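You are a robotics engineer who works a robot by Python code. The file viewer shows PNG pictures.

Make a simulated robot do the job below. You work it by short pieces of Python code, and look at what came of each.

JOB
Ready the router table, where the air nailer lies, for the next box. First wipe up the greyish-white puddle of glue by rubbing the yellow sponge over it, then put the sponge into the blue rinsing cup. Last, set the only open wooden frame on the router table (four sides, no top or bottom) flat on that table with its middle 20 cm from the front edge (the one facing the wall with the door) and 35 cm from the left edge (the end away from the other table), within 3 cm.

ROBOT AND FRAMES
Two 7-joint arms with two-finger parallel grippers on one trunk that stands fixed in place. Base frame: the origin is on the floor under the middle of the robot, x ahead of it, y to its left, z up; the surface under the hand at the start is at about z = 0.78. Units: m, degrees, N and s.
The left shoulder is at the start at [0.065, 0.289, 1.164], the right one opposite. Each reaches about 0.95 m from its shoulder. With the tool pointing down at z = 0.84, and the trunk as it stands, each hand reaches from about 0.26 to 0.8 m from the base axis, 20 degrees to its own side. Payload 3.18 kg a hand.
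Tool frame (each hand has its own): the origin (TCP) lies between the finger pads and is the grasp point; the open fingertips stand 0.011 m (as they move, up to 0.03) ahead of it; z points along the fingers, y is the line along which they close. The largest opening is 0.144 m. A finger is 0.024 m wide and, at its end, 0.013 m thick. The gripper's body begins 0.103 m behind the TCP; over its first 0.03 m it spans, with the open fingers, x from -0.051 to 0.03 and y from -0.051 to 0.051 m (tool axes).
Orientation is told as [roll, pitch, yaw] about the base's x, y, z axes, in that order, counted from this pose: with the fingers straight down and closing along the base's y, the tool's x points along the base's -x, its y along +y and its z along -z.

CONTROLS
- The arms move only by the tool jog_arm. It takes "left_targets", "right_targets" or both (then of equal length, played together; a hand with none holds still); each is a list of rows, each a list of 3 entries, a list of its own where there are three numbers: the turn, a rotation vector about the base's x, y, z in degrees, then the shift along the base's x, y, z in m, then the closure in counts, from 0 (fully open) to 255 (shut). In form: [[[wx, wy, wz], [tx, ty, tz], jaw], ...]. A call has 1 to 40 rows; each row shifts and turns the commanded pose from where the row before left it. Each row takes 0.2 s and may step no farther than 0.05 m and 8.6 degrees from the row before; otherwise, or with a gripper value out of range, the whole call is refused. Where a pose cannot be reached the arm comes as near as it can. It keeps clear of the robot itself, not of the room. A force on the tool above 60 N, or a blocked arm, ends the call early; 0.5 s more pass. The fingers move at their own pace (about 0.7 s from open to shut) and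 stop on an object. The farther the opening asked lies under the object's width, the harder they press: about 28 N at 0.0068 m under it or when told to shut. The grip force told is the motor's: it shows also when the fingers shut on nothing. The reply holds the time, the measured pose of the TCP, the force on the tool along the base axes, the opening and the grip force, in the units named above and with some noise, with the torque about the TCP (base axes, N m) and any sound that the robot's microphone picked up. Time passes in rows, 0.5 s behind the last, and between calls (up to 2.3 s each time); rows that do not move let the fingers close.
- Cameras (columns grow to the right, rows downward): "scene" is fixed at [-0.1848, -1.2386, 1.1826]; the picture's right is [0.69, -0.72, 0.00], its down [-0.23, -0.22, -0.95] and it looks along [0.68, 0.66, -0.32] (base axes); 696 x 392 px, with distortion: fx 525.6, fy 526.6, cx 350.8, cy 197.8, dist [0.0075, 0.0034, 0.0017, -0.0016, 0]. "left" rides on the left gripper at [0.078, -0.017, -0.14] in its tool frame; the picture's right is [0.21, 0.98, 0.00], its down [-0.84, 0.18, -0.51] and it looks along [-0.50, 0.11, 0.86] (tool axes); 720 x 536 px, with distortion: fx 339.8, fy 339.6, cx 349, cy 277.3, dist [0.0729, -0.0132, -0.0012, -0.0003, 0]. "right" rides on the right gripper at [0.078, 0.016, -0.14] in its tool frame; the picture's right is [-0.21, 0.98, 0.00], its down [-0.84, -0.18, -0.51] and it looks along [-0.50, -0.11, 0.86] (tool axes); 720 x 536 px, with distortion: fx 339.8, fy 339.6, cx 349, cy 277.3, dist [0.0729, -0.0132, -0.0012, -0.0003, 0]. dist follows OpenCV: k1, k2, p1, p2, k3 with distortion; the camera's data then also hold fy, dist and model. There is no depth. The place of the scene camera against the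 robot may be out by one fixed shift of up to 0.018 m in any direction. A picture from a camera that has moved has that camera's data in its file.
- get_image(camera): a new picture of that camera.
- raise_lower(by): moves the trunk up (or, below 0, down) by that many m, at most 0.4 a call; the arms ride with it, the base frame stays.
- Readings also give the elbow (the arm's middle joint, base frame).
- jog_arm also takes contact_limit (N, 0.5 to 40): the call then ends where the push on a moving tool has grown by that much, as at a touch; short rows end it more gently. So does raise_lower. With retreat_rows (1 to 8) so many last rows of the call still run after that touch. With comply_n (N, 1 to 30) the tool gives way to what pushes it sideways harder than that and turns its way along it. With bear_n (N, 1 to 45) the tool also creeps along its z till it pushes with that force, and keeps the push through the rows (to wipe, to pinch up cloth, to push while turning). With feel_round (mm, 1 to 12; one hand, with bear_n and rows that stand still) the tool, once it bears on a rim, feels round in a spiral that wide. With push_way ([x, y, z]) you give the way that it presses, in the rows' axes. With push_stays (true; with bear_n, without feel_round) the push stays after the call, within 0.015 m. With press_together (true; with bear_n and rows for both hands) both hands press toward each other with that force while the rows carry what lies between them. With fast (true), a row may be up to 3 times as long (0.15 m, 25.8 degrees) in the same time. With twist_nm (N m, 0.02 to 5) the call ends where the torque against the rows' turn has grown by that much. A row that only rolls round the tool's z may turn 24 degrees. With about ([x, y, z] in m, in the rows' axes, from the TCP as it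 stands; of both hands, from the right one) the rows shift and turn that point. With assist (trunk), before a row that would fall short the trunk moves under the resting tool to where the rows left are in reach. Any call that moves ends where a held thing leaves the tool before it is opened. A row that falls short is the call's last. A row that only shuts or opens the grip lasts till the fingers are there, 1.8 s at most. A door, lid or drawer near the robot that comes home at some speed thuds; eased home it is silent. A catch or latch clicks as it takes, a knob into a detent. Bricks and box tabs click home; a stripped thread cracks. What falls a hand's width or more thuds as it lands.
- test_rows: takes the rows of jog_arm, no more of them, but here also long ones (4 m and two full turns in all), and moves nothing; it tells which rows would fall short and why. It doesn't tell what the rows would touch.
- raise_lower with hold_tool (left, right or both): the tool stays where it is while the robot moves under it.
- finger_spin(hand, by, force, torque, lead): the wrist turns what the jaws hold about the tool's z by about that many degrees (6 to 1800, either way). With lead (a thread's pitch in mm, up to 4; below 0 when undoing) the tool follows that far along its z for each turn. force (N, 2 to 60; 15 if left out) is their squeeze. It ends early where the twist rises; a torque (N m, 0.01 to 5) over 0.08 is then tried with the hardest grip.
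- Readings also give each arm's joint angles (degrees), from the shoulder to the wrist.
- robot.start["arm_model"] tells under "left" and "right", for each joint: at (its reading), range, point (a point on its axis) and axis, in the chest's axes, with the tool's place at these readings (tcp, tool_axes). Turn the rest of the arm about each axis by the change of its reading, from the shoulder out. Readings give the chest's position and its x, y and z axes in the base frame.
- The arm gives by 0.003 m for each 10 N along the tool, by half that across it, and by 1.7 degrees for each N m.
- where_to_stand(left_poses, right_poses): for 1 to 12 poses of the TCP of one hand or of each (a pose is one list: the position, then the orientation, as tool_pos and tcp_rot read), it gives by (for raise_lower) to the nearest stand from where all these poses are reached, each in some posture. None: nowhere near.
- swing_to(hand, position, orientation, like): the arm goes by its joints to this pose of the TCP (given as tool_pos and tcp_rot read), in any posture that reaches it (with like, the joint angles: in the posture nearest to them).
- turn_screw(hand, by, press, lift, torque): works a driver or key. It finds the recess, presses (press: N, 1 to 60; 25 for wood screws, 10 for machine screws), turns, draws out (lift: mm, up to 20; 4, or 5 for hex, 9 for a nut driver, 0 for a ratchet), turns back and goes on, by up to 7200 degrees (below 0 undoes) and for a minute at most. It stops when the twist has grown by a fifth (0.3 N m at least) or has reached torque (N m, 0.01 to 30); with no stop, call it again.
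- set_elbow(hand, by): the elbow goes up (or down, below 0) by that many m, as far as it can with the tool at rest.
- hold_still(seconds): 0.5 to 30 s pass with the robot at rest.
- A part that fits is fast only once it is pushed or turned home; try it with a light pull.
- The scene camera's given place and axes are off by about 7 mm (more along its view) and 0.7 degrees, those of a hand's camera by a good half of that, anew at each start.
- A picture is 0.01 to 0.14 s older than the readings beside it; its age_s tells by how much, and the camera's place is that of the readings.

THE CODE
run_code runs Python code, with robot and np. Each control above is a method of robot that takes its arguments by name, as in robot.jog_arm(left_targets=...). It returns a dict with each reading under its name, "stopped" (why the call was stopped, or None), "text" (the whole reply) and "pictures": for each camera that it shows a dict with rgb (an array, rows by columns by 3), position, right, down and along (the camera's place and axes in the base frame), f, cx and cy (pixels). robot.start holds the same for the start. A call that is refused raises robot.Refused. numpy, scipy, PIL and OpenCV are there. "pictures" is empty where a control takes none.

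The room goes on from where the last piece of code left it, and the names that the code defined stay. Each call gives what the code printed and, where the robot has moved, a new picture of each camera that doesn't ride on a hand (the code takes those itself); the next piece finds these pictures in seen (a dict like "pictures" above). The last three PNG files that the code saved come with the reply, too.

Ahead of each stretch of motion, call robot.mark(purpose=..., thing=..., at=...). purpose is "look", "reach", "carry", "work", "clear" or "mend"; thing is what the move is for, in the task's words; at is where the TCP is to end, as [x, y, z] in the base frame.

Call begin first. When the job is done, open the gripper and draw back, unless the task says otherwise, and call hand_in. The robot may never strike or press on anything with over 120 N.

Request:
begin()

```text
The code runs in /workdir/runs/start0.
time_s: 0.0
left_tool_pos: [0.4161, -0.0529, 1.1878]
left_tcp_rot: [-0.1, 0.1, 0.2]
left_ft_force: [0.7, 0.8, 0.2]
left_wrist_torque: [0.0, 0.03, -0.01]
left_gripper_width: 0.144
left_grip_force: 0.1
left_joint angles: [128.3, 2.6, -85.1, 84.4, -98.4, 122.1, -136.0]
left_elbow: [0.3674, 0.2758, 1.3716]
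right_tool_pos: [0.3934, -0.5694, 1.0855]
right_tcp_rot: [0.0, -0.1, 0.0]
right_ft_force: [0.4, 0.4, 0.6]
right_wrist_torque: [0.02, -0.01, 0.01]
right_gripper_width: 0.1435
right_grip_force: 0.0
right_joint angles: [77.0, 87.4, -43.5, 107.5, -155.4, 163.9, 127.8]
right_elbow: [0.1085, -0.6502, 1.1733]
trunk travel left (down, up): [-0.246, 0.124]
chest position: [0.045, -0.0003, 1.1664]
chest axes: [[0.9973, 0.0004, -0.0733], [-0.0004, 1.0, 0.0], [0.0733, 0.0, 0.9973]]
at 0 s; pictures: scene
```

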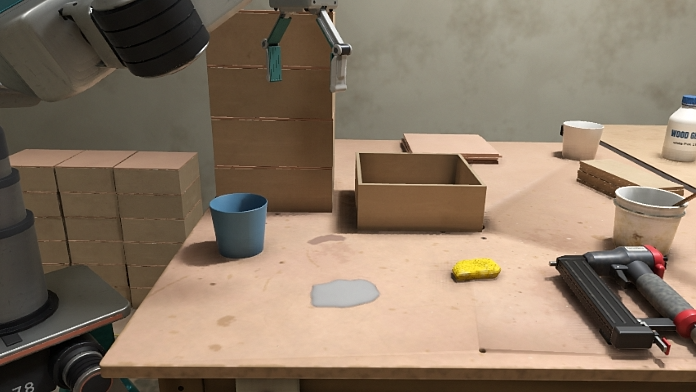

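```python
from PIL import Image
import cv2, os
print(robot.start.keys())
pics={}
for c in ['scene','left','right']:
    r=robot.get_image(camera=c)
    p=r['pictures'][c]; pics[c]=p
    print(c,{k:v for k,v in p.items() if k!='rgb'})
    im=Image.fromarray(p['rgb'].astype(np.uint8))
    if c=='scene': im=im.resize((1392,784),Image.LANCZOS)
    im.save(f'{c}0.png')
print(robot.start['arm_model'])
```

```text
dict_keys(['stopped', 'text', 'time_s', 'left_tool_pos', 'left_tcp_rot', 'left_ft_force', 'left_wrist_torque', 'left_gripper_width', 'left_grip_force', 'left_joint angles', 'left_elbow', 'right_tool_pos', 'right_tcp_rot', 'right_ft_force', 'right_wrist_torque', 'right_gripper_width', 'right_grip_force', 'right_joint angles', 'right_elbow', 'trunk travel left (down, up)', 'chest position', 'chest axes', 'pictures', 'arm_model'])
scene {'position': array([-0.1848, -1.2386,  1.1826]), 'right': array([ 0.6945, -0.7195,  0.    ]), 'down': array([-0.2313, -0.2233, -0.9469]), 'along': array([ 0.6813,  0.6576, -0.3215]), 'f': 525.6, 'cx': 350.8, 'cy': 197.8, 'fy': 526.6, 'dist': array([ 0.0075,  0.0034,  0.0017, -0.0016,  0.    ]), 'model': 'radial', 'age_s': 0.017}
left {'position': array([ 0.3374, -0.0696,  1.3268]), 'right': array([-0.2125,  0.9771, -0.0016]), 'down': array([0.8425, 0.184 , 0.5063]), 'along': array([ 0.4951,  0.1063, -0.8623]), 'f': 339.8, 'cx': 349.0, 'cy': 277.3, 'fy': 339.6, 'dist': array([ 0.0729, -0.0132, -0.0012, -0.0003,  0.    ]), 'model': 'radial', 'age_s': 0.023}
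right {'position': array([ 0.3137, -0.553 ,  1.2246]), 'right': array([0.2069, 0.9783, 0.0017]), 'down': array([ 0.8426, -0.1791,  0.508 ]), 'along': array([ 0.4973, -0.1036, -0.8614]), 'f': 339.8, 'cx': 349.0, 'cy': 277.3, 'fy': 339.6, 'dist': array([ 0.0729, -0.0132, -0.0012, -0.0003,  0.    ]), 'model': 'radial', 'age_s': 0.043}
{'left': {'at': [128.28, 2.61, -85.12, 84.4, -98.43, 122.11, -136.04], 'range': [[-66.0, 170.0], [-23.0, 147.0], [-147.0, 147.0], [2.0, 144.0], [-164.0, 164.0], [-164.0, 164.0], [-172.0, 172.0]], 'point': [[0.02, 0.2156, 0.0], [0.02, 0.2886, 0.0], [0.1057, 0.2935, 0.0676], [0.3049, 0.274, 0.2282], [0.3358, 0.1724, 0.2638], [0.3494, -0.0529, 0.2992], [0.3534, -0.053, 0.2443]], 'axis': [[0.0, -1.0, 0.0], [-0.6194, 0.0, 0.785], [-0.7842, -0.0455, -0.6188], [0.6202, -0.0849, -0.7798], [-0.0596, 0.9862, -0.1548], [0.5614, 0.6261, 0.5412], [-0.0724, 0.0016, 0.9974]], 'slides': [False, False, False, False, False, False, False], 'tcp': [0.3676, -0.0533, 0.0488], 'tool_axes': [[-0.9974, -0.0031, -0.0724], [-0.003, 1.0, -0.0019], [0.0724, -0.0016, -0.9974]]}, 'right': {'at': [77.02, 87.36, -43.54, 107.49, -155.41, 163.86, 127.82], 'range': [[-66.0, 170.0], [-23.0, 147.0], [-147.0, 147.0], [2.0, 144.0], [-164.0, 164.0], [-164.0, 164.0], [-172.0, 172.0]], 'point': [[0.02, -0.2156, 0.0], [0.02, -0.2886, 0.0], [0.0249, -0.3977, -0.0011], [0.0624, -0.6512, 0.0135], [0.1556, -0.6452, 0.0753], [0.3341, -0.5697, 0.1962], [0.3382, -0.5696, 0.1414]], 'axis': [[0.0, -1.0, 0.0], [-0.2246, 0.0, -0.9744], [0.0449, -0.9989, -0.0104], [-0.5508, -0.0334, 0.834], [0.7814, 0.3305, 0.5293], [0.7189, 0.5314, -0.4481], [0.0737, 0.0006, -0.9973]], 'slides': [False, False, False, False, False, False, False], 'tcp': [0.3526, -0.5695, -0.0541], 'tool_axes': [[-0.9973, -0.0002, -0.0737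], [-0.0002, 1.0, 0.0006], [0.0737, 0.0006, -0.9973]]}}
at 0 s; pictures: scene0.png, left0.png, right0.png
```

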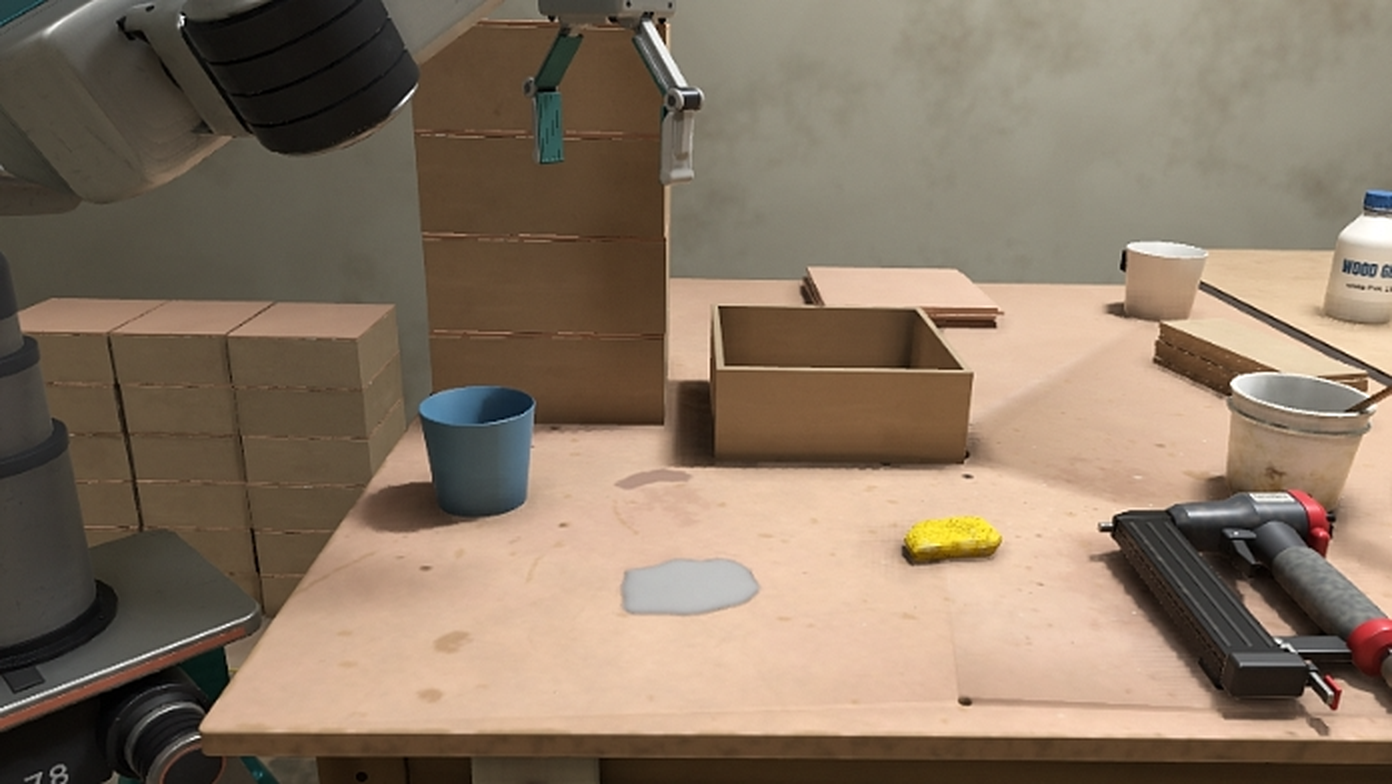

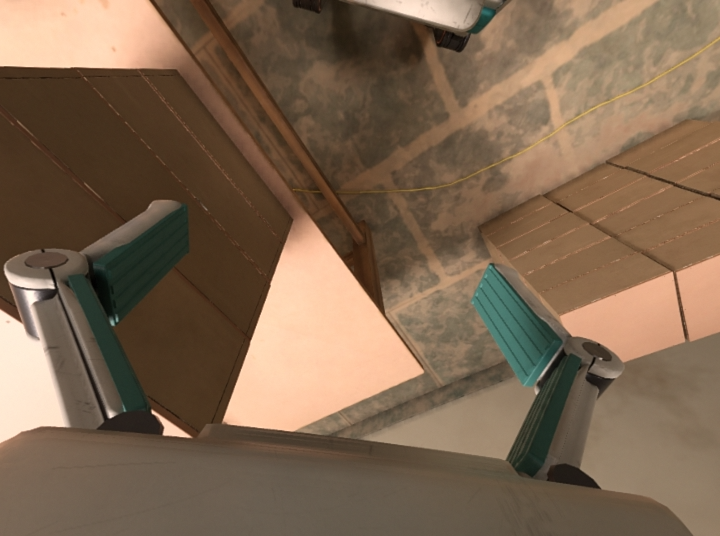

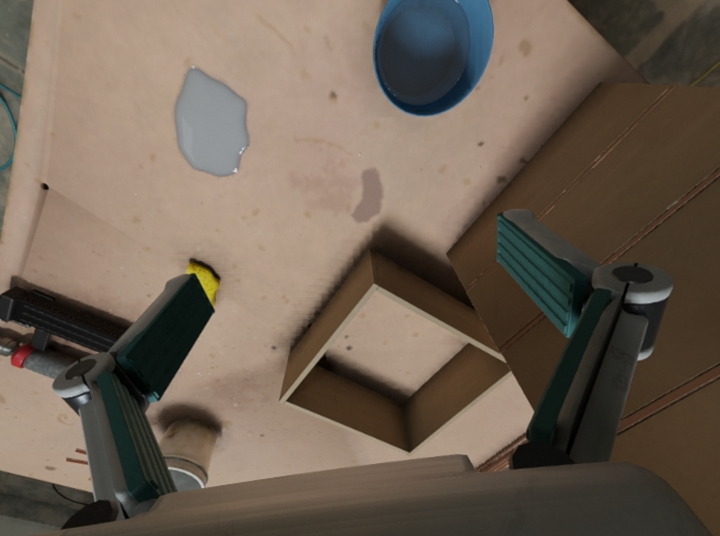

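```python
def K(p): return np.array([[p['f'],0,p['cx']],[0,p.get('fy',p['f']),p['cy']],[0,0,1.]])
def Rm(p): return np.array([p['right'],p['down'],p['along']])
def ray(p,uv):
    n=cv2.undistortPoints(np.array(uv,float).reshape(1,1,2),K(p),np.array(p['dist'],float)).ravel()
    d=Rm(p).T@np.array([n[0],n[1],1]); return np.array(p['position'],float),d/np.linalg.norm(d)
def onz(p,uv,z=0.78):
    o,d=ray(p,uv); return o+d*(z-o[2])/d[2]
def proj(p,X):
    X=np.atleast_2d(X).astype(float); c=(X-p['position'])@Rm(p).T
    return cv2.projectPoints(c,np.zeros(3),np.zeros(3),K(p),np.array(p['dist'],float))[0].reshape(-1,2)
def tri(obs):
    A=np.zeros((3,3));b=np.zeros(3);rs=[]
    for p,uv in obs:
        o,d=ray(p,uv);M=np.eye(3)-np.outer(d,d);A+=M;b+=M@o;rs.append((o,M))
    X=np.linalg.solve(A,b); return X,[round(float(np.linalg.norm(M@(X-o))),4) for o,M in rs]
def crop(p,box,s,name,grid=20):
    from PIL import ImageDraw
    im=Image.fromarray(p['rgb'].astype(np.uint8)).crop(box); im=im.resize((im.width*s,im.height*s),Image.BICUBIC)
    d=ImageDraw.Draw(im)
    for x in range((box[0]//grid+1)*grid,box[2],grid):
        X=(x-box[0]+.5)*s; d.line([(X,0),(X,8)],fill='cyan'); d.text((X+2,8),str(x),fill='cyan')
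    for y in range((box[1]//grid+1)*grid,box[3],grid):
        Y=(y-box[1]+.5)*s; d.line([(0,Y),(8,Y)],fill='cyan'); d.text((10,Y-5),str(y),fill='cyan')
    im.save(name)
np.set_printoptions(precision=4,suppress=True)
S=pics['scene'];R0=pics['right'];L0=pics['left']
for n,uv in dict(corner=(100.5,366),front_r=(690,369.5),left_far=(207,211),back1=(336,139),back2=(560,142),puddle=(345,293),sponge=(476,276),cup=(240,251),fr_fl=(357,230),fr_fr=(483,231),hole=(482.5,350.5),stackL=(217,211),stackR=(332,212)).items():
    print(n,onz(S,uv))
print('hole',tri([(S,(482.3,350.3)),(R0,(45,186))]))
for n,uv in dict(e1=(35,0),e2=(2,240),l1=(567,0),l2=(645,82),puddle=(211,122),fr=(372,250)).items(): print(n,onz(R0,uv))
for n,uv in dict(c=(425,372),l=(152,0),b=(297,430)).items(): print(n,onz(L0,uv))
crop(S,(330,130,520,300),6,'a.png');crop(R0,(250,220,540,480),4,'b.png');crop(R0,(130,0,520,330),3,'c.png')
```

```text
corner [-0.0039 -0.6383  0.78  ]
front_r [ 0.4903 -1.1603  0.78  ]
left_far [ 0.3821 -0.2487  0.78  ]
back1 [1.0984 0.073  0.78  ]
back2 [ 1.6063 -0.5192  0.78  ]
puddle [ 0.3318 -0.7275  0.78  ]
sponge [ 0.5233 -0.8437  0.78  ]
cup [ 0.3095 -0.4792  0.78  ]
fr_fl [ 0.5319 -0.5643  0.78  ]
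fr_fr [ 0.7042 -0.75    0.78  ]
hole [ 0.3482 -0.9595  0.78  ]
stackL [ 0.3974 -0.2646  0.78  ]
stackR [ 0.5696 -0.4528  0.78  ]
hole (array([ 0.3601, -0.9552,  0.7738]), [0.0025, 0.0025])
e1 [ 0.2   -0.841  0.78 ]
e2 [ 0.4162 -1.053   0.78  ]
l1 [ 0.3045 -0.3302  0.78  ]
l2 [ 0.3963 -0.2404  0.78  ]
puddle [ 0.33   -0.7209  0.78  ]
fr [ 0.5323 -0.5644  0.78  ]
c [0.8528 0.2135 0.78  ]
l [ 0.3206 -0.3191  0.78  ]
b [ 1.1101 -0.0348  0.78  ]
at 0 s; pictures: a.png, b.png, c.png
```

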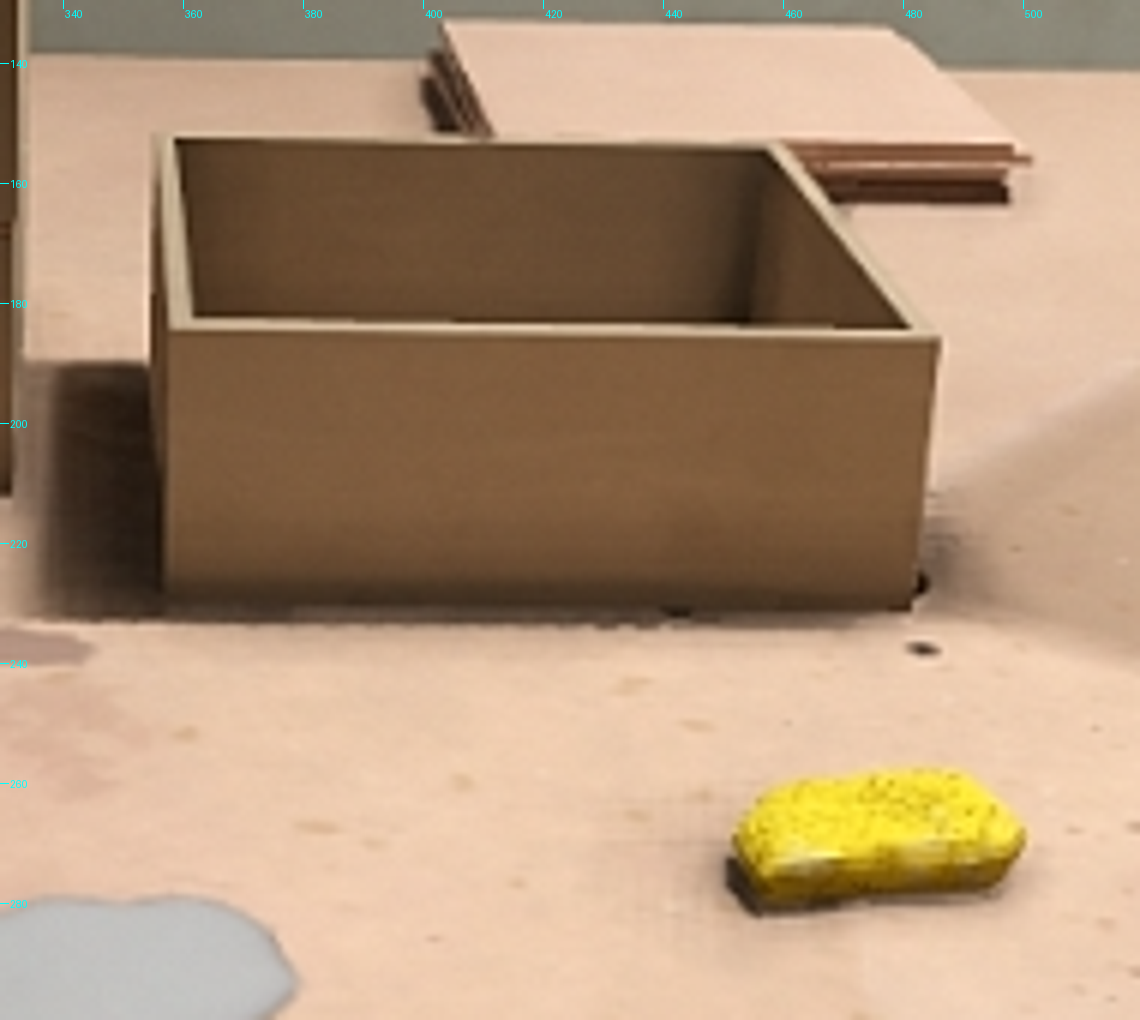

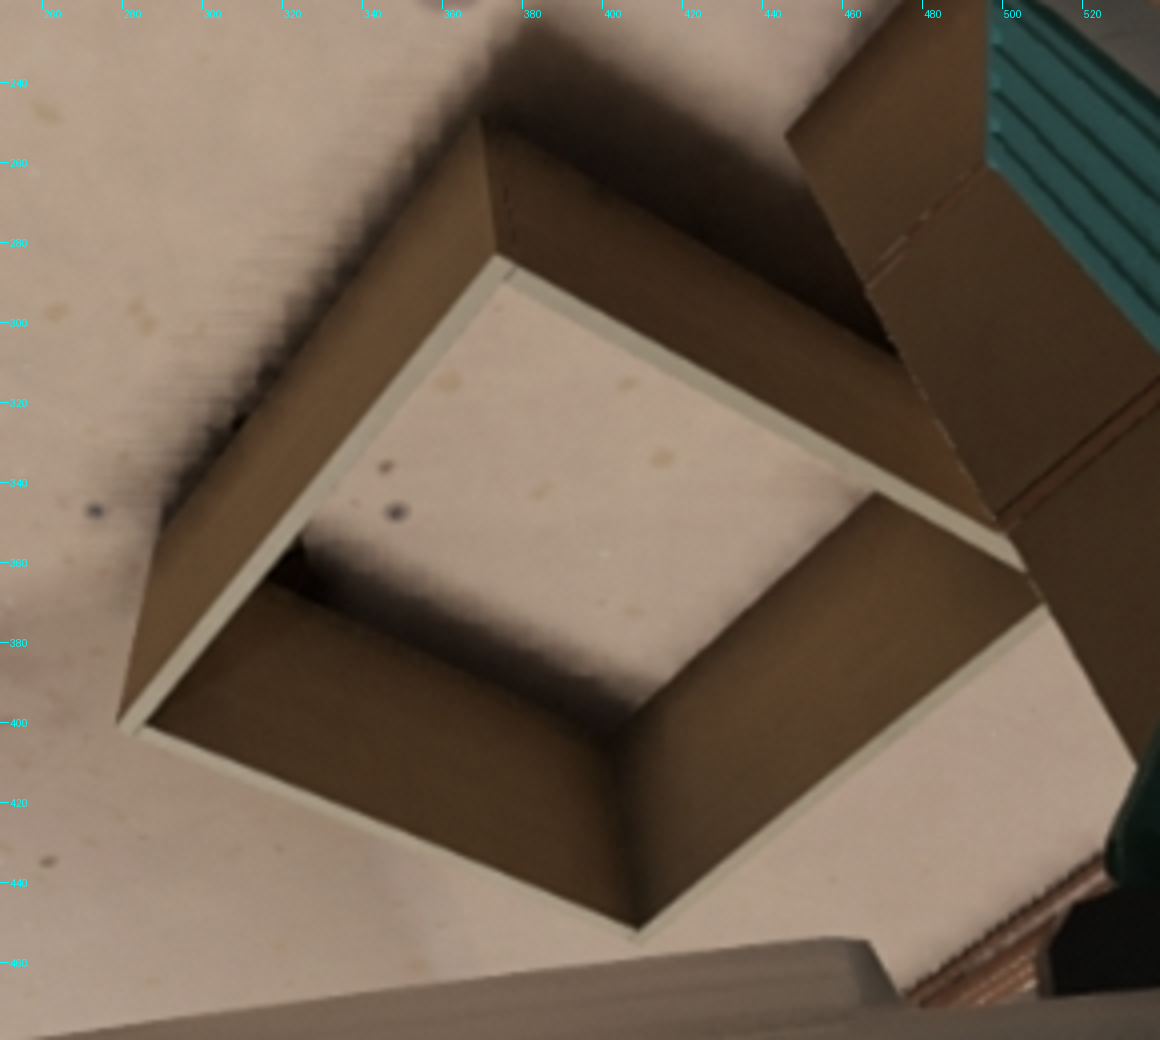

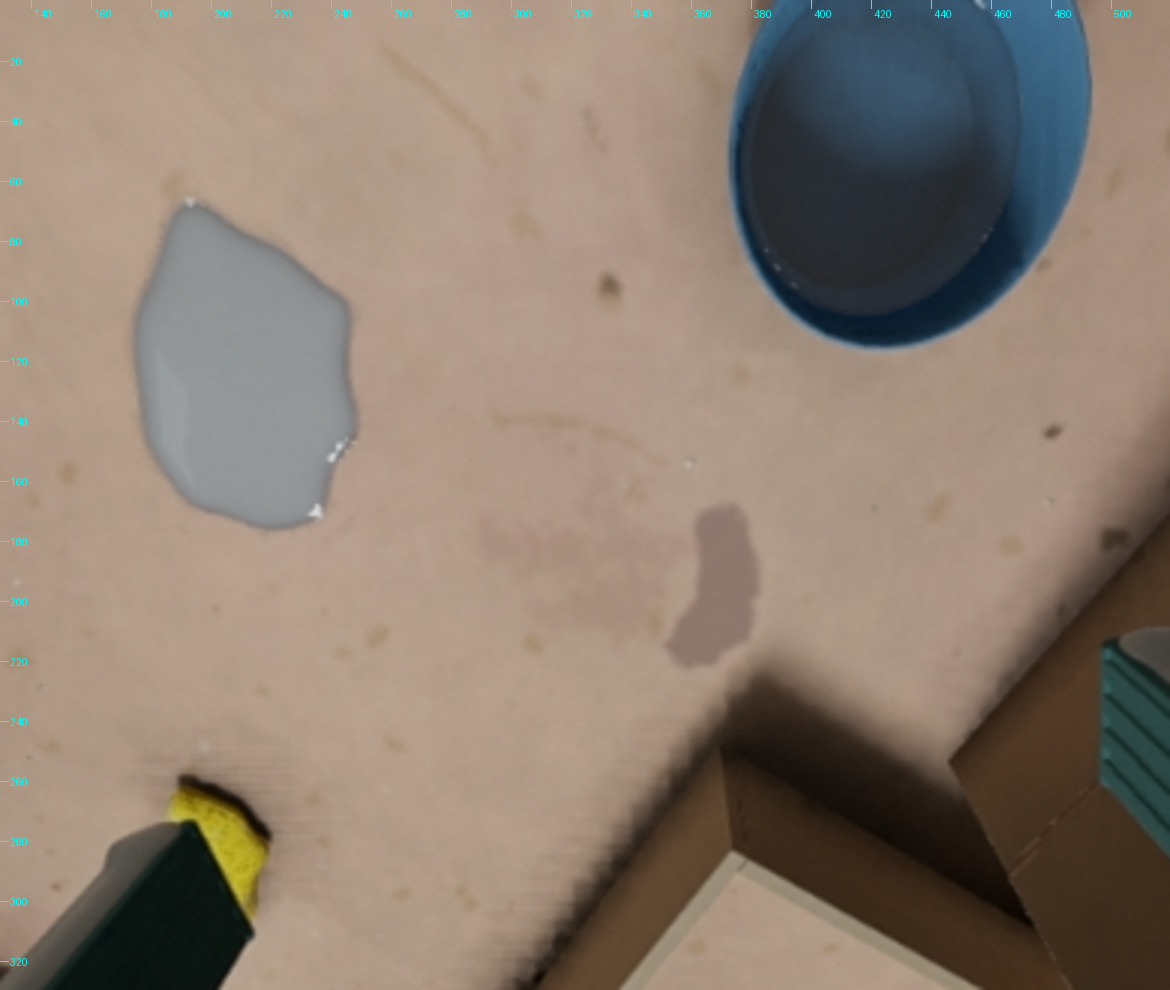

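```python
pairs=dict(hole=((482.3,350.3),(45,186)),hole2=((483.3,237.6),(273.3,347.2)),FLtop=((357.6,184.3),(373.8,283)),FRtop=((486.2,186),(278.6,400)),FLbot=((356.8,230),(369.8,248.5)),FRbot=((481.3,231),(289,354)),BRtop=((459.3,153.2),(408.8,454.3)),spot=((282,262.3),(332.7,95.2)),stack=((331.5,212),(445.8,253)))
for n,(a,b) in pairs.items(): print(n,tri([(S,a),(R0,b)]))
U=np.array([1,-1,0])/2**.5;V=np.array([1,1,0])/2**.5;C0=np.array([-0.004,-0.638,0])
def topdown(p,z=0.78,ur=(-0.1,0.9),vr=(-0.1,0.8),res=0.001,name=None):
    us=np.arange(ur[0],ur[1],res);vs=np.arange(vr[1],vr[0],-res)
    uu,vv=np.meshgrid(us,vs);X=C0+uu[...,None]*U+vv[...,None]*V;X[...,2]=z
    c=(X.reshape(-1,3)-p['position'])@Rm(p).T
    x=c[:,0]/c[:,2];y=c[:,1]/c[:,2];r2=x*x+y*y;k1,k2,p1,p2,k3=p['dist']
    f=1+k1*r2+k2*r2*r2
    xd=x*f+2*p1*x*y+p2*(r2+2*x*x);yd=y*f+p1*(r2+2*y*y)+2*p2*x*y
    mx=xd*p['f']+p['cx'];my=yd*p['fy']+p['cy'];bad=(c[:,2]<=0)|(r2>2.5);mx[bad]=-10
    im=cv2.remap(p['rgb'].astype(np.uint8),mx.reshape(uu.shape).astype(np.float32),my.reshape(uu.shape).astype(np.float32),cv2.INTER_CUBIC)
    raw=im.copy()
    st=0.1 if res>=0.0008 else 0.02 if res<0.0003 else 0.05
    for u in np.arange(np.ceil(ur[0]/st)*st,ur[1],st):
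        x=int(round((u-ur[0])/res));im[::4,min(x,im.shape[1]-1)]=(0,255,255);cv2.putText(im,f'{u:.2f}',(x+2,12),0,0.4,(0,255,255))
    for v in np.arange(np.ceil(vr[0]/st)*st,vr[1],st):
        y=int(round((vr[1]-v)/res));im[min(y,im.shape[0]-1),::4]=(0,255,255);cv2.putText(im,f'{v:.2f}',(2,y-2),0,0.4,(0,255,255))
    if name: Image.fromarray(im).save(name)
    return raw
topdown(S,name='a.png');topdown(R0,name='b.png');topdown(L0,ur=(-0.3,0.7),vr=(0.2,1.4),name='c.png');
```

```text
hole (array([ 0.3601, -0.9552,  0.7738]), [0.0025, 0.0025])
hole2 (array([ 0.6825, -0.7639,  0.7765]), [0.0001, 0.0001])
FLtop (array([ 0.5286, -0.5677,  0.8776]), [0.0006, 0.0006])
FRtop (array([ 0.7083, -0.7453,  0.8715]), [0.0015, 0.0015])
FLbot (array([ 0.5284, -0.567 ,  0.7818]), [0.0, 0.0])
FRbot (array([ 0.706 , -0.7438,  0.7763]), [0.0019, 0.0019])
BRtop (array([ 0.881 , -0.5698,  0.8749]), [0.0036, 0.0036])
spot (array([ 0.3311, -0.5746,  0.7816]), [0.0004, 0.0004])
stack (array([ 0.5576, -0.4623,  0.7853]), [0.001, 0.001])
at 0 s; pictures: a.png, b.png, c.png
```

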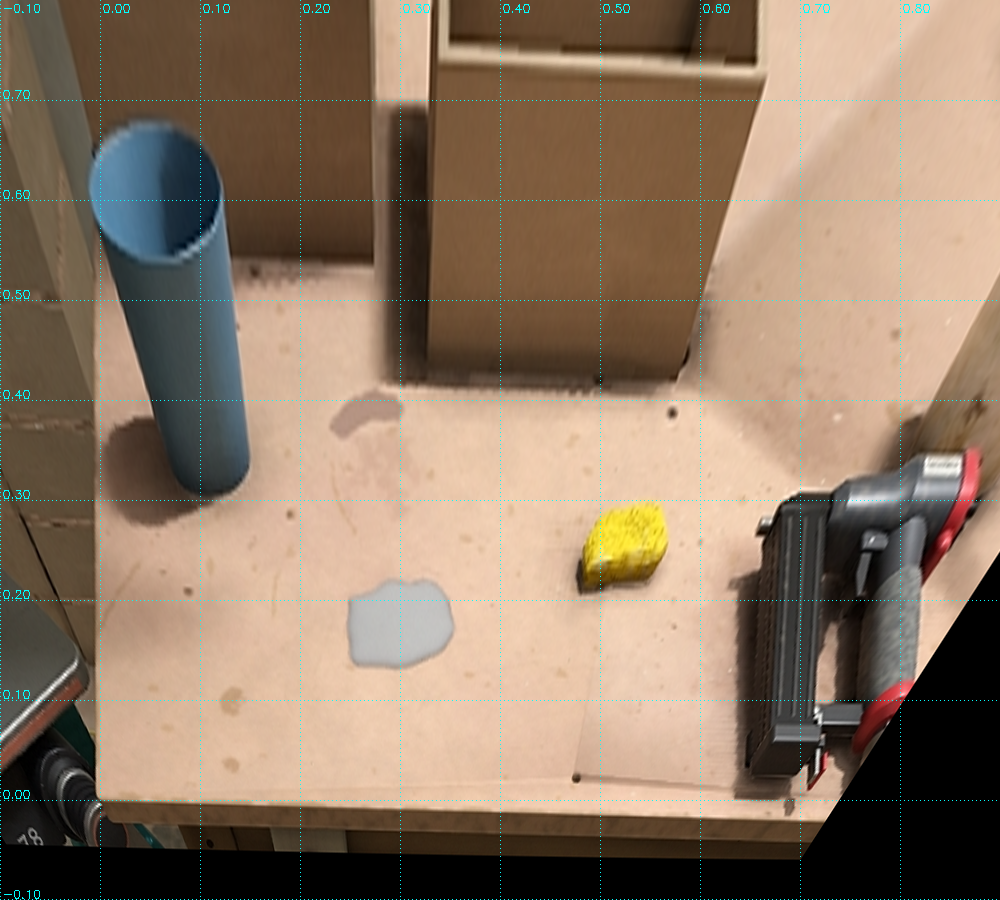

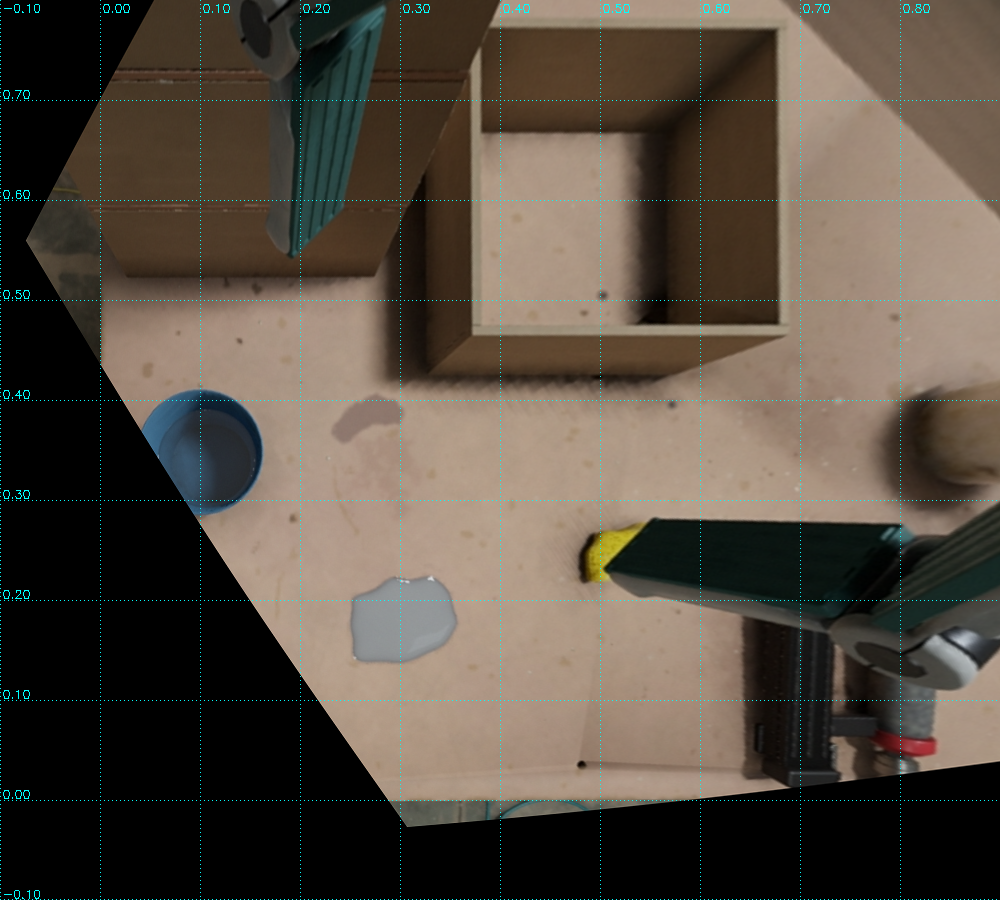

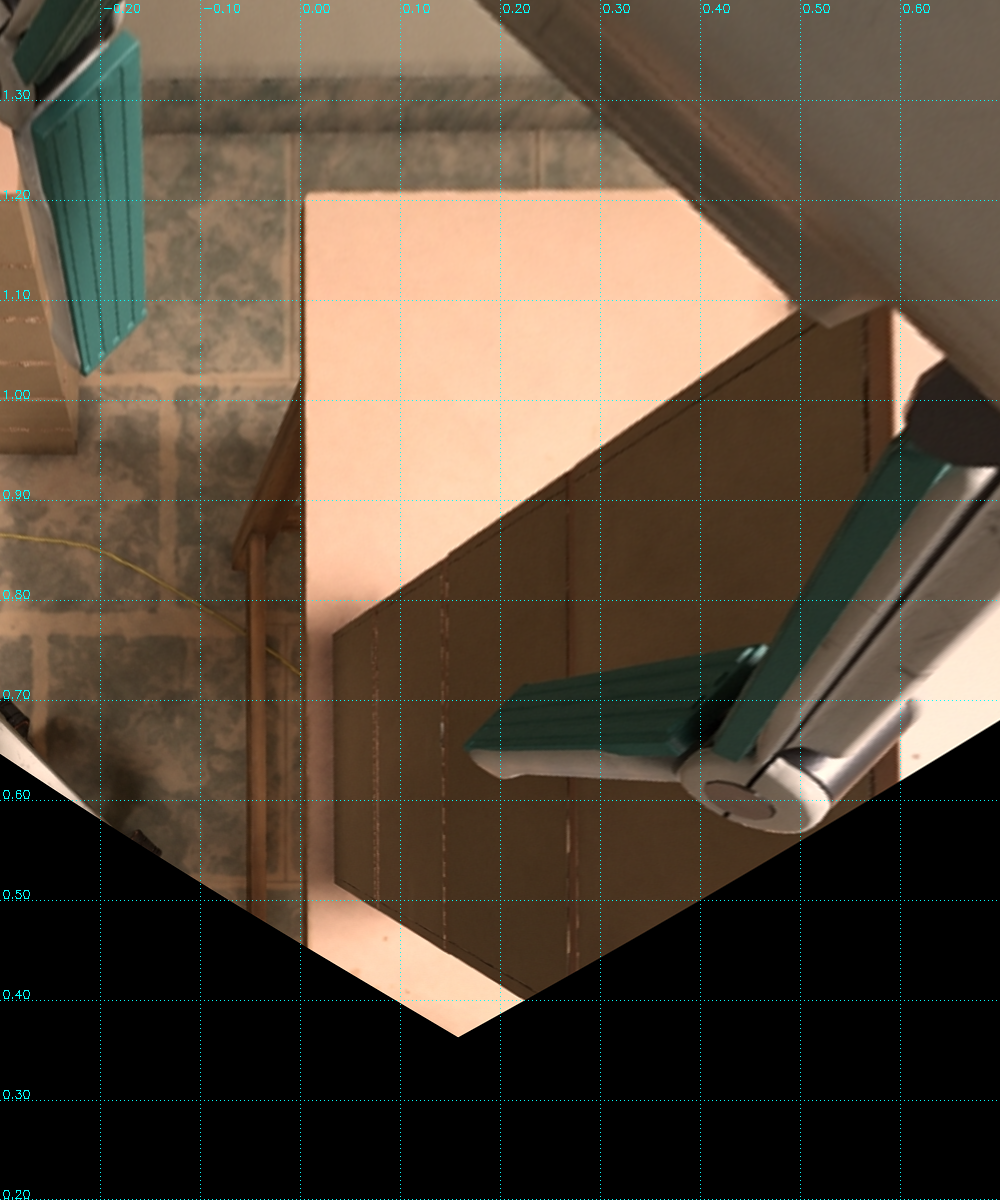

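```python
def uv(X): X=np.array(X); return np.array([(X-C0)@U,(X-C0)@V,X[2]])
def B(u,v,z): X=C0+u*U+v*V; X[2]=z; return X
ims=[]
for z in (0.78,0.795,0.805):
    topdown(S,z,(0.44,0.6),(0.16,0.32),0.0004,'t1.png');topdown(R0,z,(0.44,0.6),(0.16,0.32),0.0004,'t2.png')
    ims.append(np.vstack([np.array(Image.open('t1.png')),np.array(Image.open('t2.png'))]))
Image.fromarray(np.hstack(ims)).save('a.png')
ims=[]
for z in (0.87,0.875,0.88):
    topdown(S,z,(0.03,0.19),(0.26,0.42),0.0004,'t1.png');topdown(R0,z,(0.03,0.19),(0.26,0.42),0.0004,'t2.png')
    ims.append(np.vstack([np.array(Image.open('t1.png')),np.array(Image.open('t2.png'))]))
os.remove('t1.png');os.remove('t2.png')
Image.fromarray(np.hstack(ims)).save('b.png')
crop(S,(440,245,512,295),14,'c.png',10)
sp=B(0.52,0.24,0.80);print(sp)
for yaw in (-33,57,-123):
    print(yaw,robot.where_to_stand(right_poses=[list(sp)+[0,0,yaw]])['text'])
for n,P,yaw in (('frame front',B(0.45,0.43,0.85),-45),('frame left',B(0.33,0.55,0.85),45),('put',B(0.35,0.08,0.85),-45),('pud',B(0.3,0.18,0.8),-33),('cup',B(0.11,0.34,0.88),-33)):
    print(n,P,robot.where_to_stand(right_poses=[list(P)+[0,0,yaw]])['text'])
```

```text
[ 0.5334 -0.836   0.8   ]
-33 by: -0.2
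57 by: -0.2
-123 by: -0.2
frame front [ 0.6183 -0.6521  0.85  ] by: -0.2
frame left [ 0.6183 -0.4824  0.85  ] by: -0.1
put [ 0.3001 -0.8289  0.85  ] by: -0.1
pud [ 0.3354 -0.7229  0.8   ] by: 0.0
cup [ 0.3142 -0.4754  0.88  ] by: 0.0
at 0 s; pictures: scene, a.png, b.png, c.png
```

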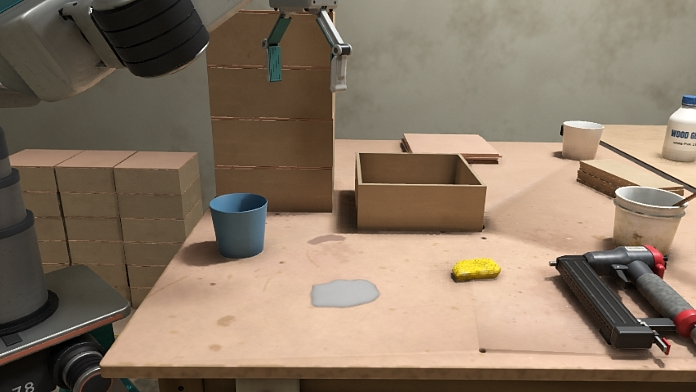

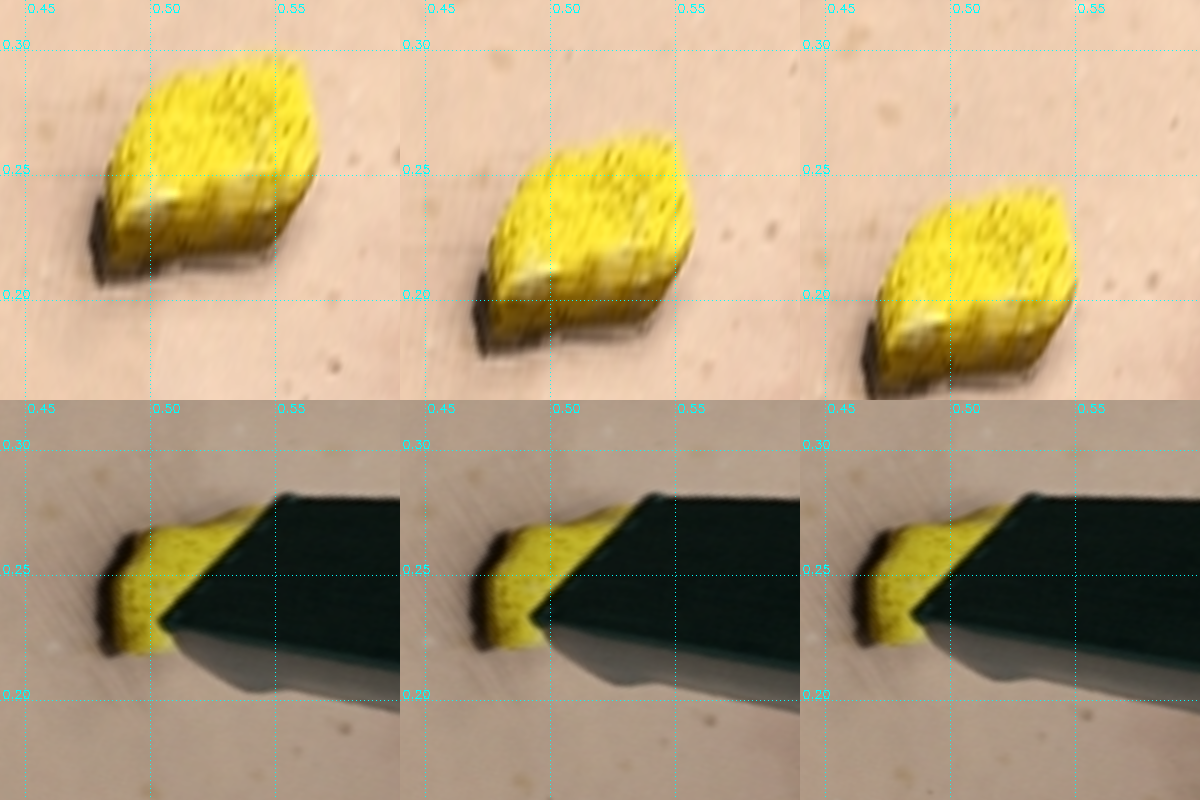

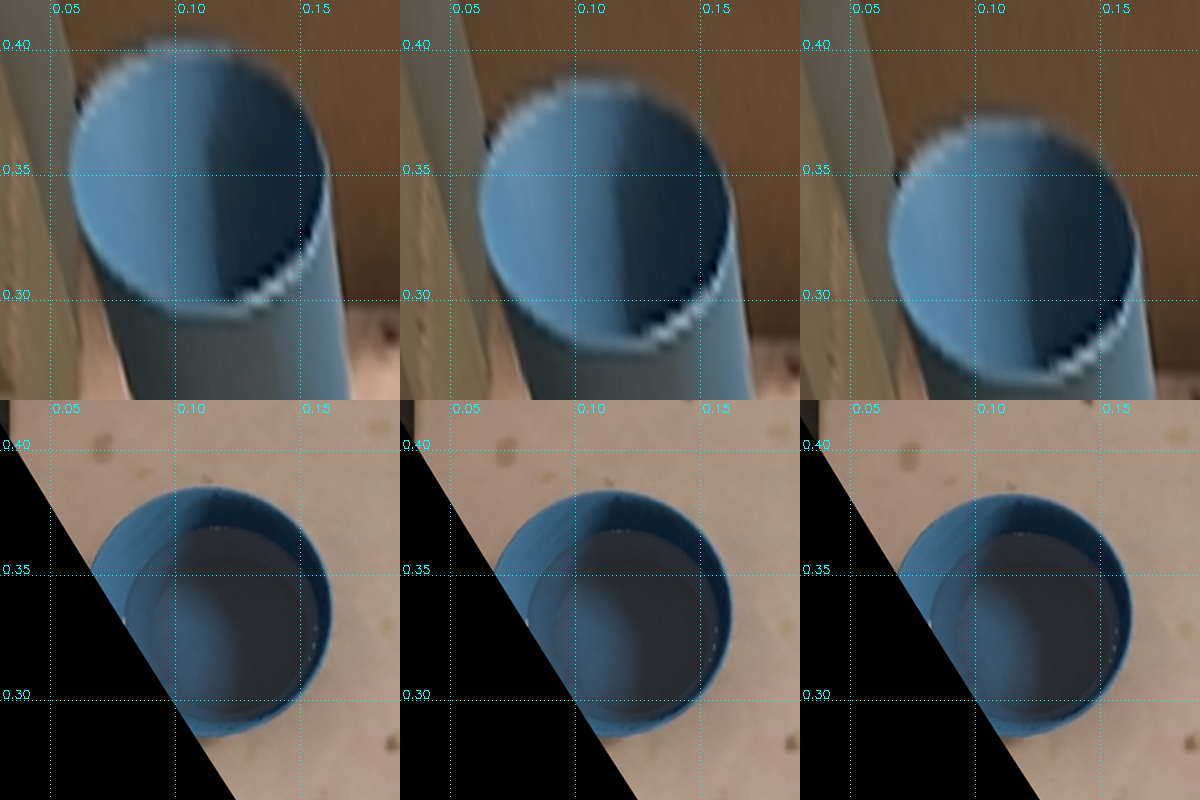

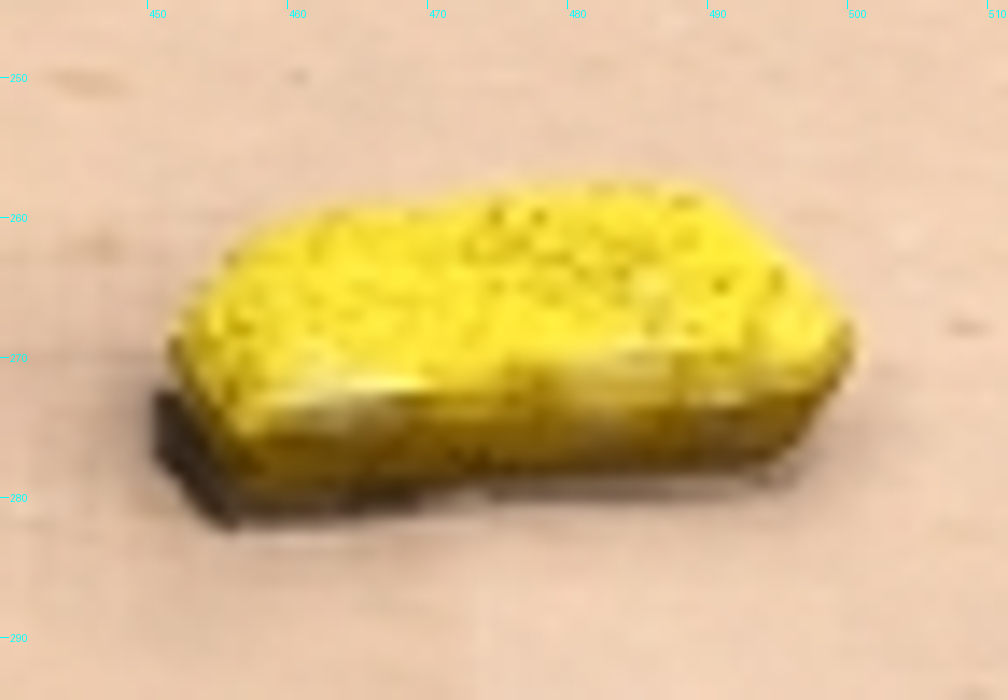

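```python
from scipy.spatial.transform import Rotation as Rot
st=robot.start
cmdP=np.array(st['right_tool_pos']);cmdR=Rot.from_euler('xyz',st['right_tcp_rot'],degrees=True)
for tgt in (B(0.52,0.24,1.10),B(0.48,0.25,1.11),B(0.44,0.26,1.12),B(0.40,0.27,1.13),B(0.52,0.24,0.81)):
    r=robot.test_rows(right_targets=[[[0,0,-35],list(tgt-cmdP),100]])
    print(tgt,r['text'])
for u in (0.36,0.40,0.44,0.48,0.50,0.52,0.54,0.56,0.58,0.6,0.62):
    print(u,robot.where_to_stand(right_poses=[list(B(u,0.24,0.81))+[0,0,-35]])['text'])
```

```text
[ 0.5334 -0.836   1.1   ] right hand would fall short: row 1 (row 1: the arm is stretched; short by 0.041 m and 5.0 degrees; no clear posture reaches the last pose from here; it does with the tool turned by [-17.0, -25.0, 0.0] degrees about the base axes; with assist the robot looks for a place from which the rows are in reach)
[ 0.5122 -0.8006  1.11  ] every row is in reach
[ 0.491  -0.7653  1.12  ] every row is in reach
[ 0.4698 -0.7299  1.13  ] every row is in reach
[ 0.5334 -0.836   0.81  ] right hand would fall short: row 1 (row 1: the arm is stretched; short by 0.033 m and 3.0 degrees; the last pose is in reach with the trunk moved by -0.1 m; with assist the robot looks for a place from which the rows are in reach)
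0.36 by: -0.1
0.4 by: -0.2
0.44 by: -0.2
0.48 by: -0.2
0.5 by: -0.2
0.52 by: -0.2
0.54 by: None
0.56 by: None
0.58 by: None
0.6 by: None
0.62 by: None
at 0 s; pictures: scene
```

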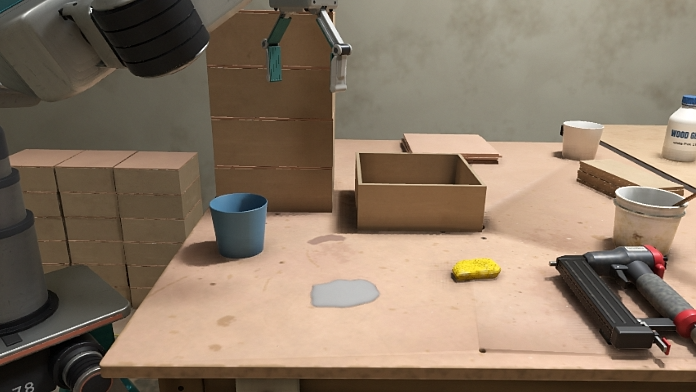

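```python
last=robot.start
def jaw(w): return int(round(255*(1-w/0.144)))
def show(r):
    print('stopped',r['stopped'],'t',r['time_s'])
    print(' R',r['right_tool_pos'],'uv',uv(r['right_tool_pos']),r['right_tcp_rot'],'F',r['right_ft_force'],'T',r['right_wrist_torque'],'w',r['right_gripper_width'],r['right_grip_force'])
    print(' J',r['right_joint angles'],'elbow',r['right_elbow'],'| L',r['left_tool_pos'],r['left_tcp_rot'],r['left_ft_force'],'chest',r['chest position'])
    for l in r['text'].split('\n'):
        if not l.startswith(('left_','right_','chest','time_s','trunk travel')): print('  >',l)
def cur(): return np.array(last['right_tool_pos']),Rot.from_euler('xyz',last['right_tcp_rot'],degrees=True)
def path_rows(pts,rot=None,j=0,step=0.035,smooth=2,ease=True,P0=None):
    P,Rr=cur()
    if P0 is not None: P=np.array(P0)
    pl=np.array([P]+[np.array(p,float) for p in pts])
    for _ in range(smooth):
        if len(pl)>2:
            q=[pl[0]]
            for i in range(len(pl)-1):
                a,b=pl[i],pl[i+1]
                if i>0:q.append(.75*a+.25*b)
                if i<len(pl)-2:q.append(.25*a+.75*b)
            pl=np.array(q+[pl[-1]])
    s=np.r_[0,np.cumsum(np.linalg.norm(np.diff(pl,axis=0),axis=1))]
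    w=np.zeros(3) if rot is None else (Rot.from_euler('xyz',rot,degrees=True)*Rr.inv()).as_rotvec(degrees=True)
    k=1.5 if ease else 1
    n=int(max(1,np.ceil(k*s[-1]/step),np.ceil(k*np.linalg.norm(w)/8.2)))
    t=np.linspace(0,1,n+1); t=3*t**2-2*t**3 if ease else t
    X=np.stack([np.interp(t*s[-1],s,pl[:,i]) for i in range(3)],1)
    return [[(w*(t[i+1]-t[i])).tolist(),(X[i+1]-X[i]).tolist(),int(j)] for i in range(n)]
def run(rows,**kw):
    global last
    r=robot.jog_arm(right_targets=rows,**kw); last=r; show(r); return r
def pic(c,name=None):
    p=robot.get_image(camera=c)['pictures'][c]
    if name: Image.fromarray(p['rgb'].astype(np.uint8)).save(name)
    return p
tgt=B(0.45,0.25,1.10)
rows=path_rows([tgt],[0,0,-35],jaw(0.085),step=0.045)
t=robot.test_rows(right_targets=rows)['text'];print(len(rows),t)
if 'every row' in t:
    robot.mark(purpose='reach',thing='yellow sponge',at=B(0.52,0.24,0.815).tolist())
    run(rows)
    R1=pic('right','a.png')
    topdown(R1,0.795,(0.42,0.62),(0.14,0.34),0.00025,'b.png')
```

```text
8 every row is in reach
stopped None t 2.3
 R [0.4902, -0.7794, 1.1023] uv [0.4494 0.2495 1.1023] [0.0, 0.3, -35.0] F [-0.3, 0.3, -0.4] T [0.02, 0.01, 0.02] w 0.0846 0.0
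 J [120.5, 66.6, -94.6, 41.9, -155.1, 144.1, 131.3] elbow [0.2207, -0.6127, 1.239] | L [0.4162, -0.053, 1.1877] [-0.1, 0.0, 0.2] [0.3, -0.2, -1.0] chest [0.0452, -0.0003, 1.1661]
  > right joints allow a turn about the tool's z of: [40.0, -310.0]
at 2 s; pictures: scene, a.png, b.png
```

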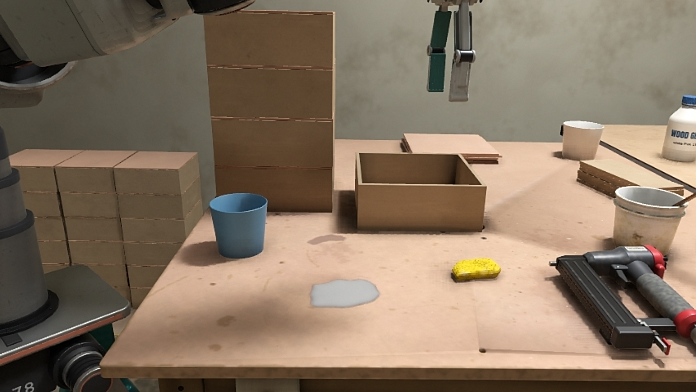

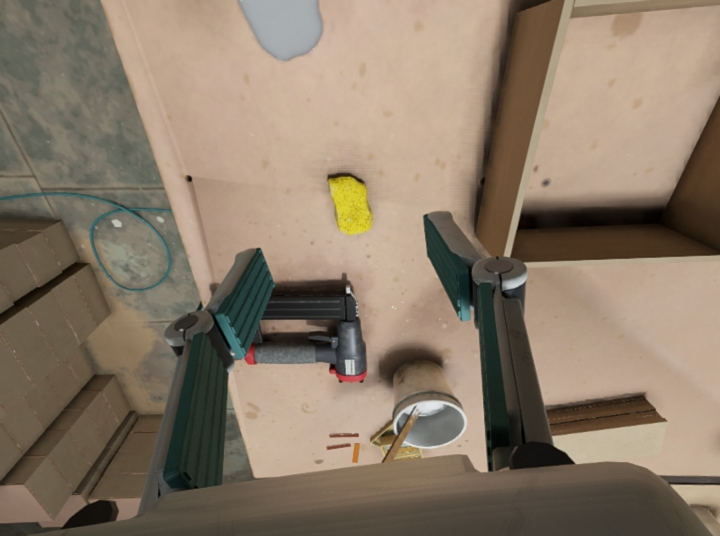

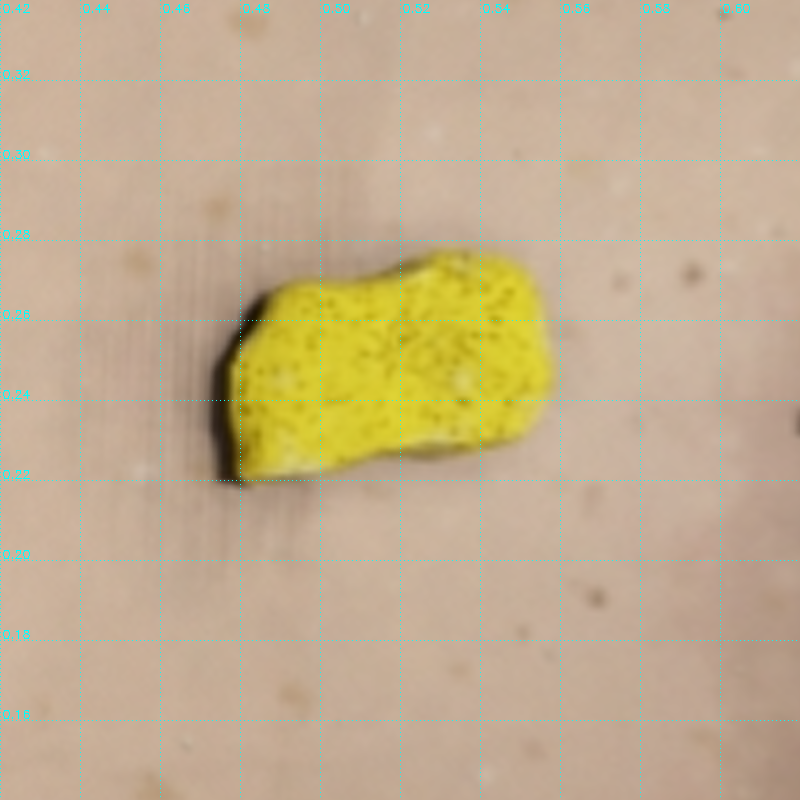

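```python
last=robot.raise_lower(by=-0.17);show(last);print(last['chest axes'],last['left_elbow'],last['left_joint angles'])
R2=pic('right','a.png');S2=pic('scene')
topdown(R2,0.795,(0.42,0.62),(0.14,0.34),0.00025,'b.png');
L2=pic('left','c.png')
```

```text
stopped None t 5.2
 R [0.4978, -0.7801, 0.9079] uv [0.4553 0.2543 0.9079] [-1.9, 2.7, -35.1] F [1.2, 0.1, -0.6] T [-0.01, 0.01, 0.02] w 0.0846 0.0
 J [163.8, 82.1, -106.8, 64.2, -164.3, 156.5, 127.3] elbow [0.2311, -0.6452, 1.0318] | L [0.4282, -0.0537, 0.9994] [-0.2, 3.7, 0.3] [0.7, 0.4, -0.5] chest [0.148, -0.0009, 0.9983]
  > the left hand was carried 0.012 m aside
[[0.8301, 0.0001, -0.5577], [0.0, 1.0, 0.0002], [0.5577, -0.0001, 0.8301]] [0.4659, 0.279, 1.19] [156.5, 3.2, -78.9, 96.4, -92.8, 119.3, -121.0]
at 5 s; pictures: scene, a.png, b.png, c.png
```

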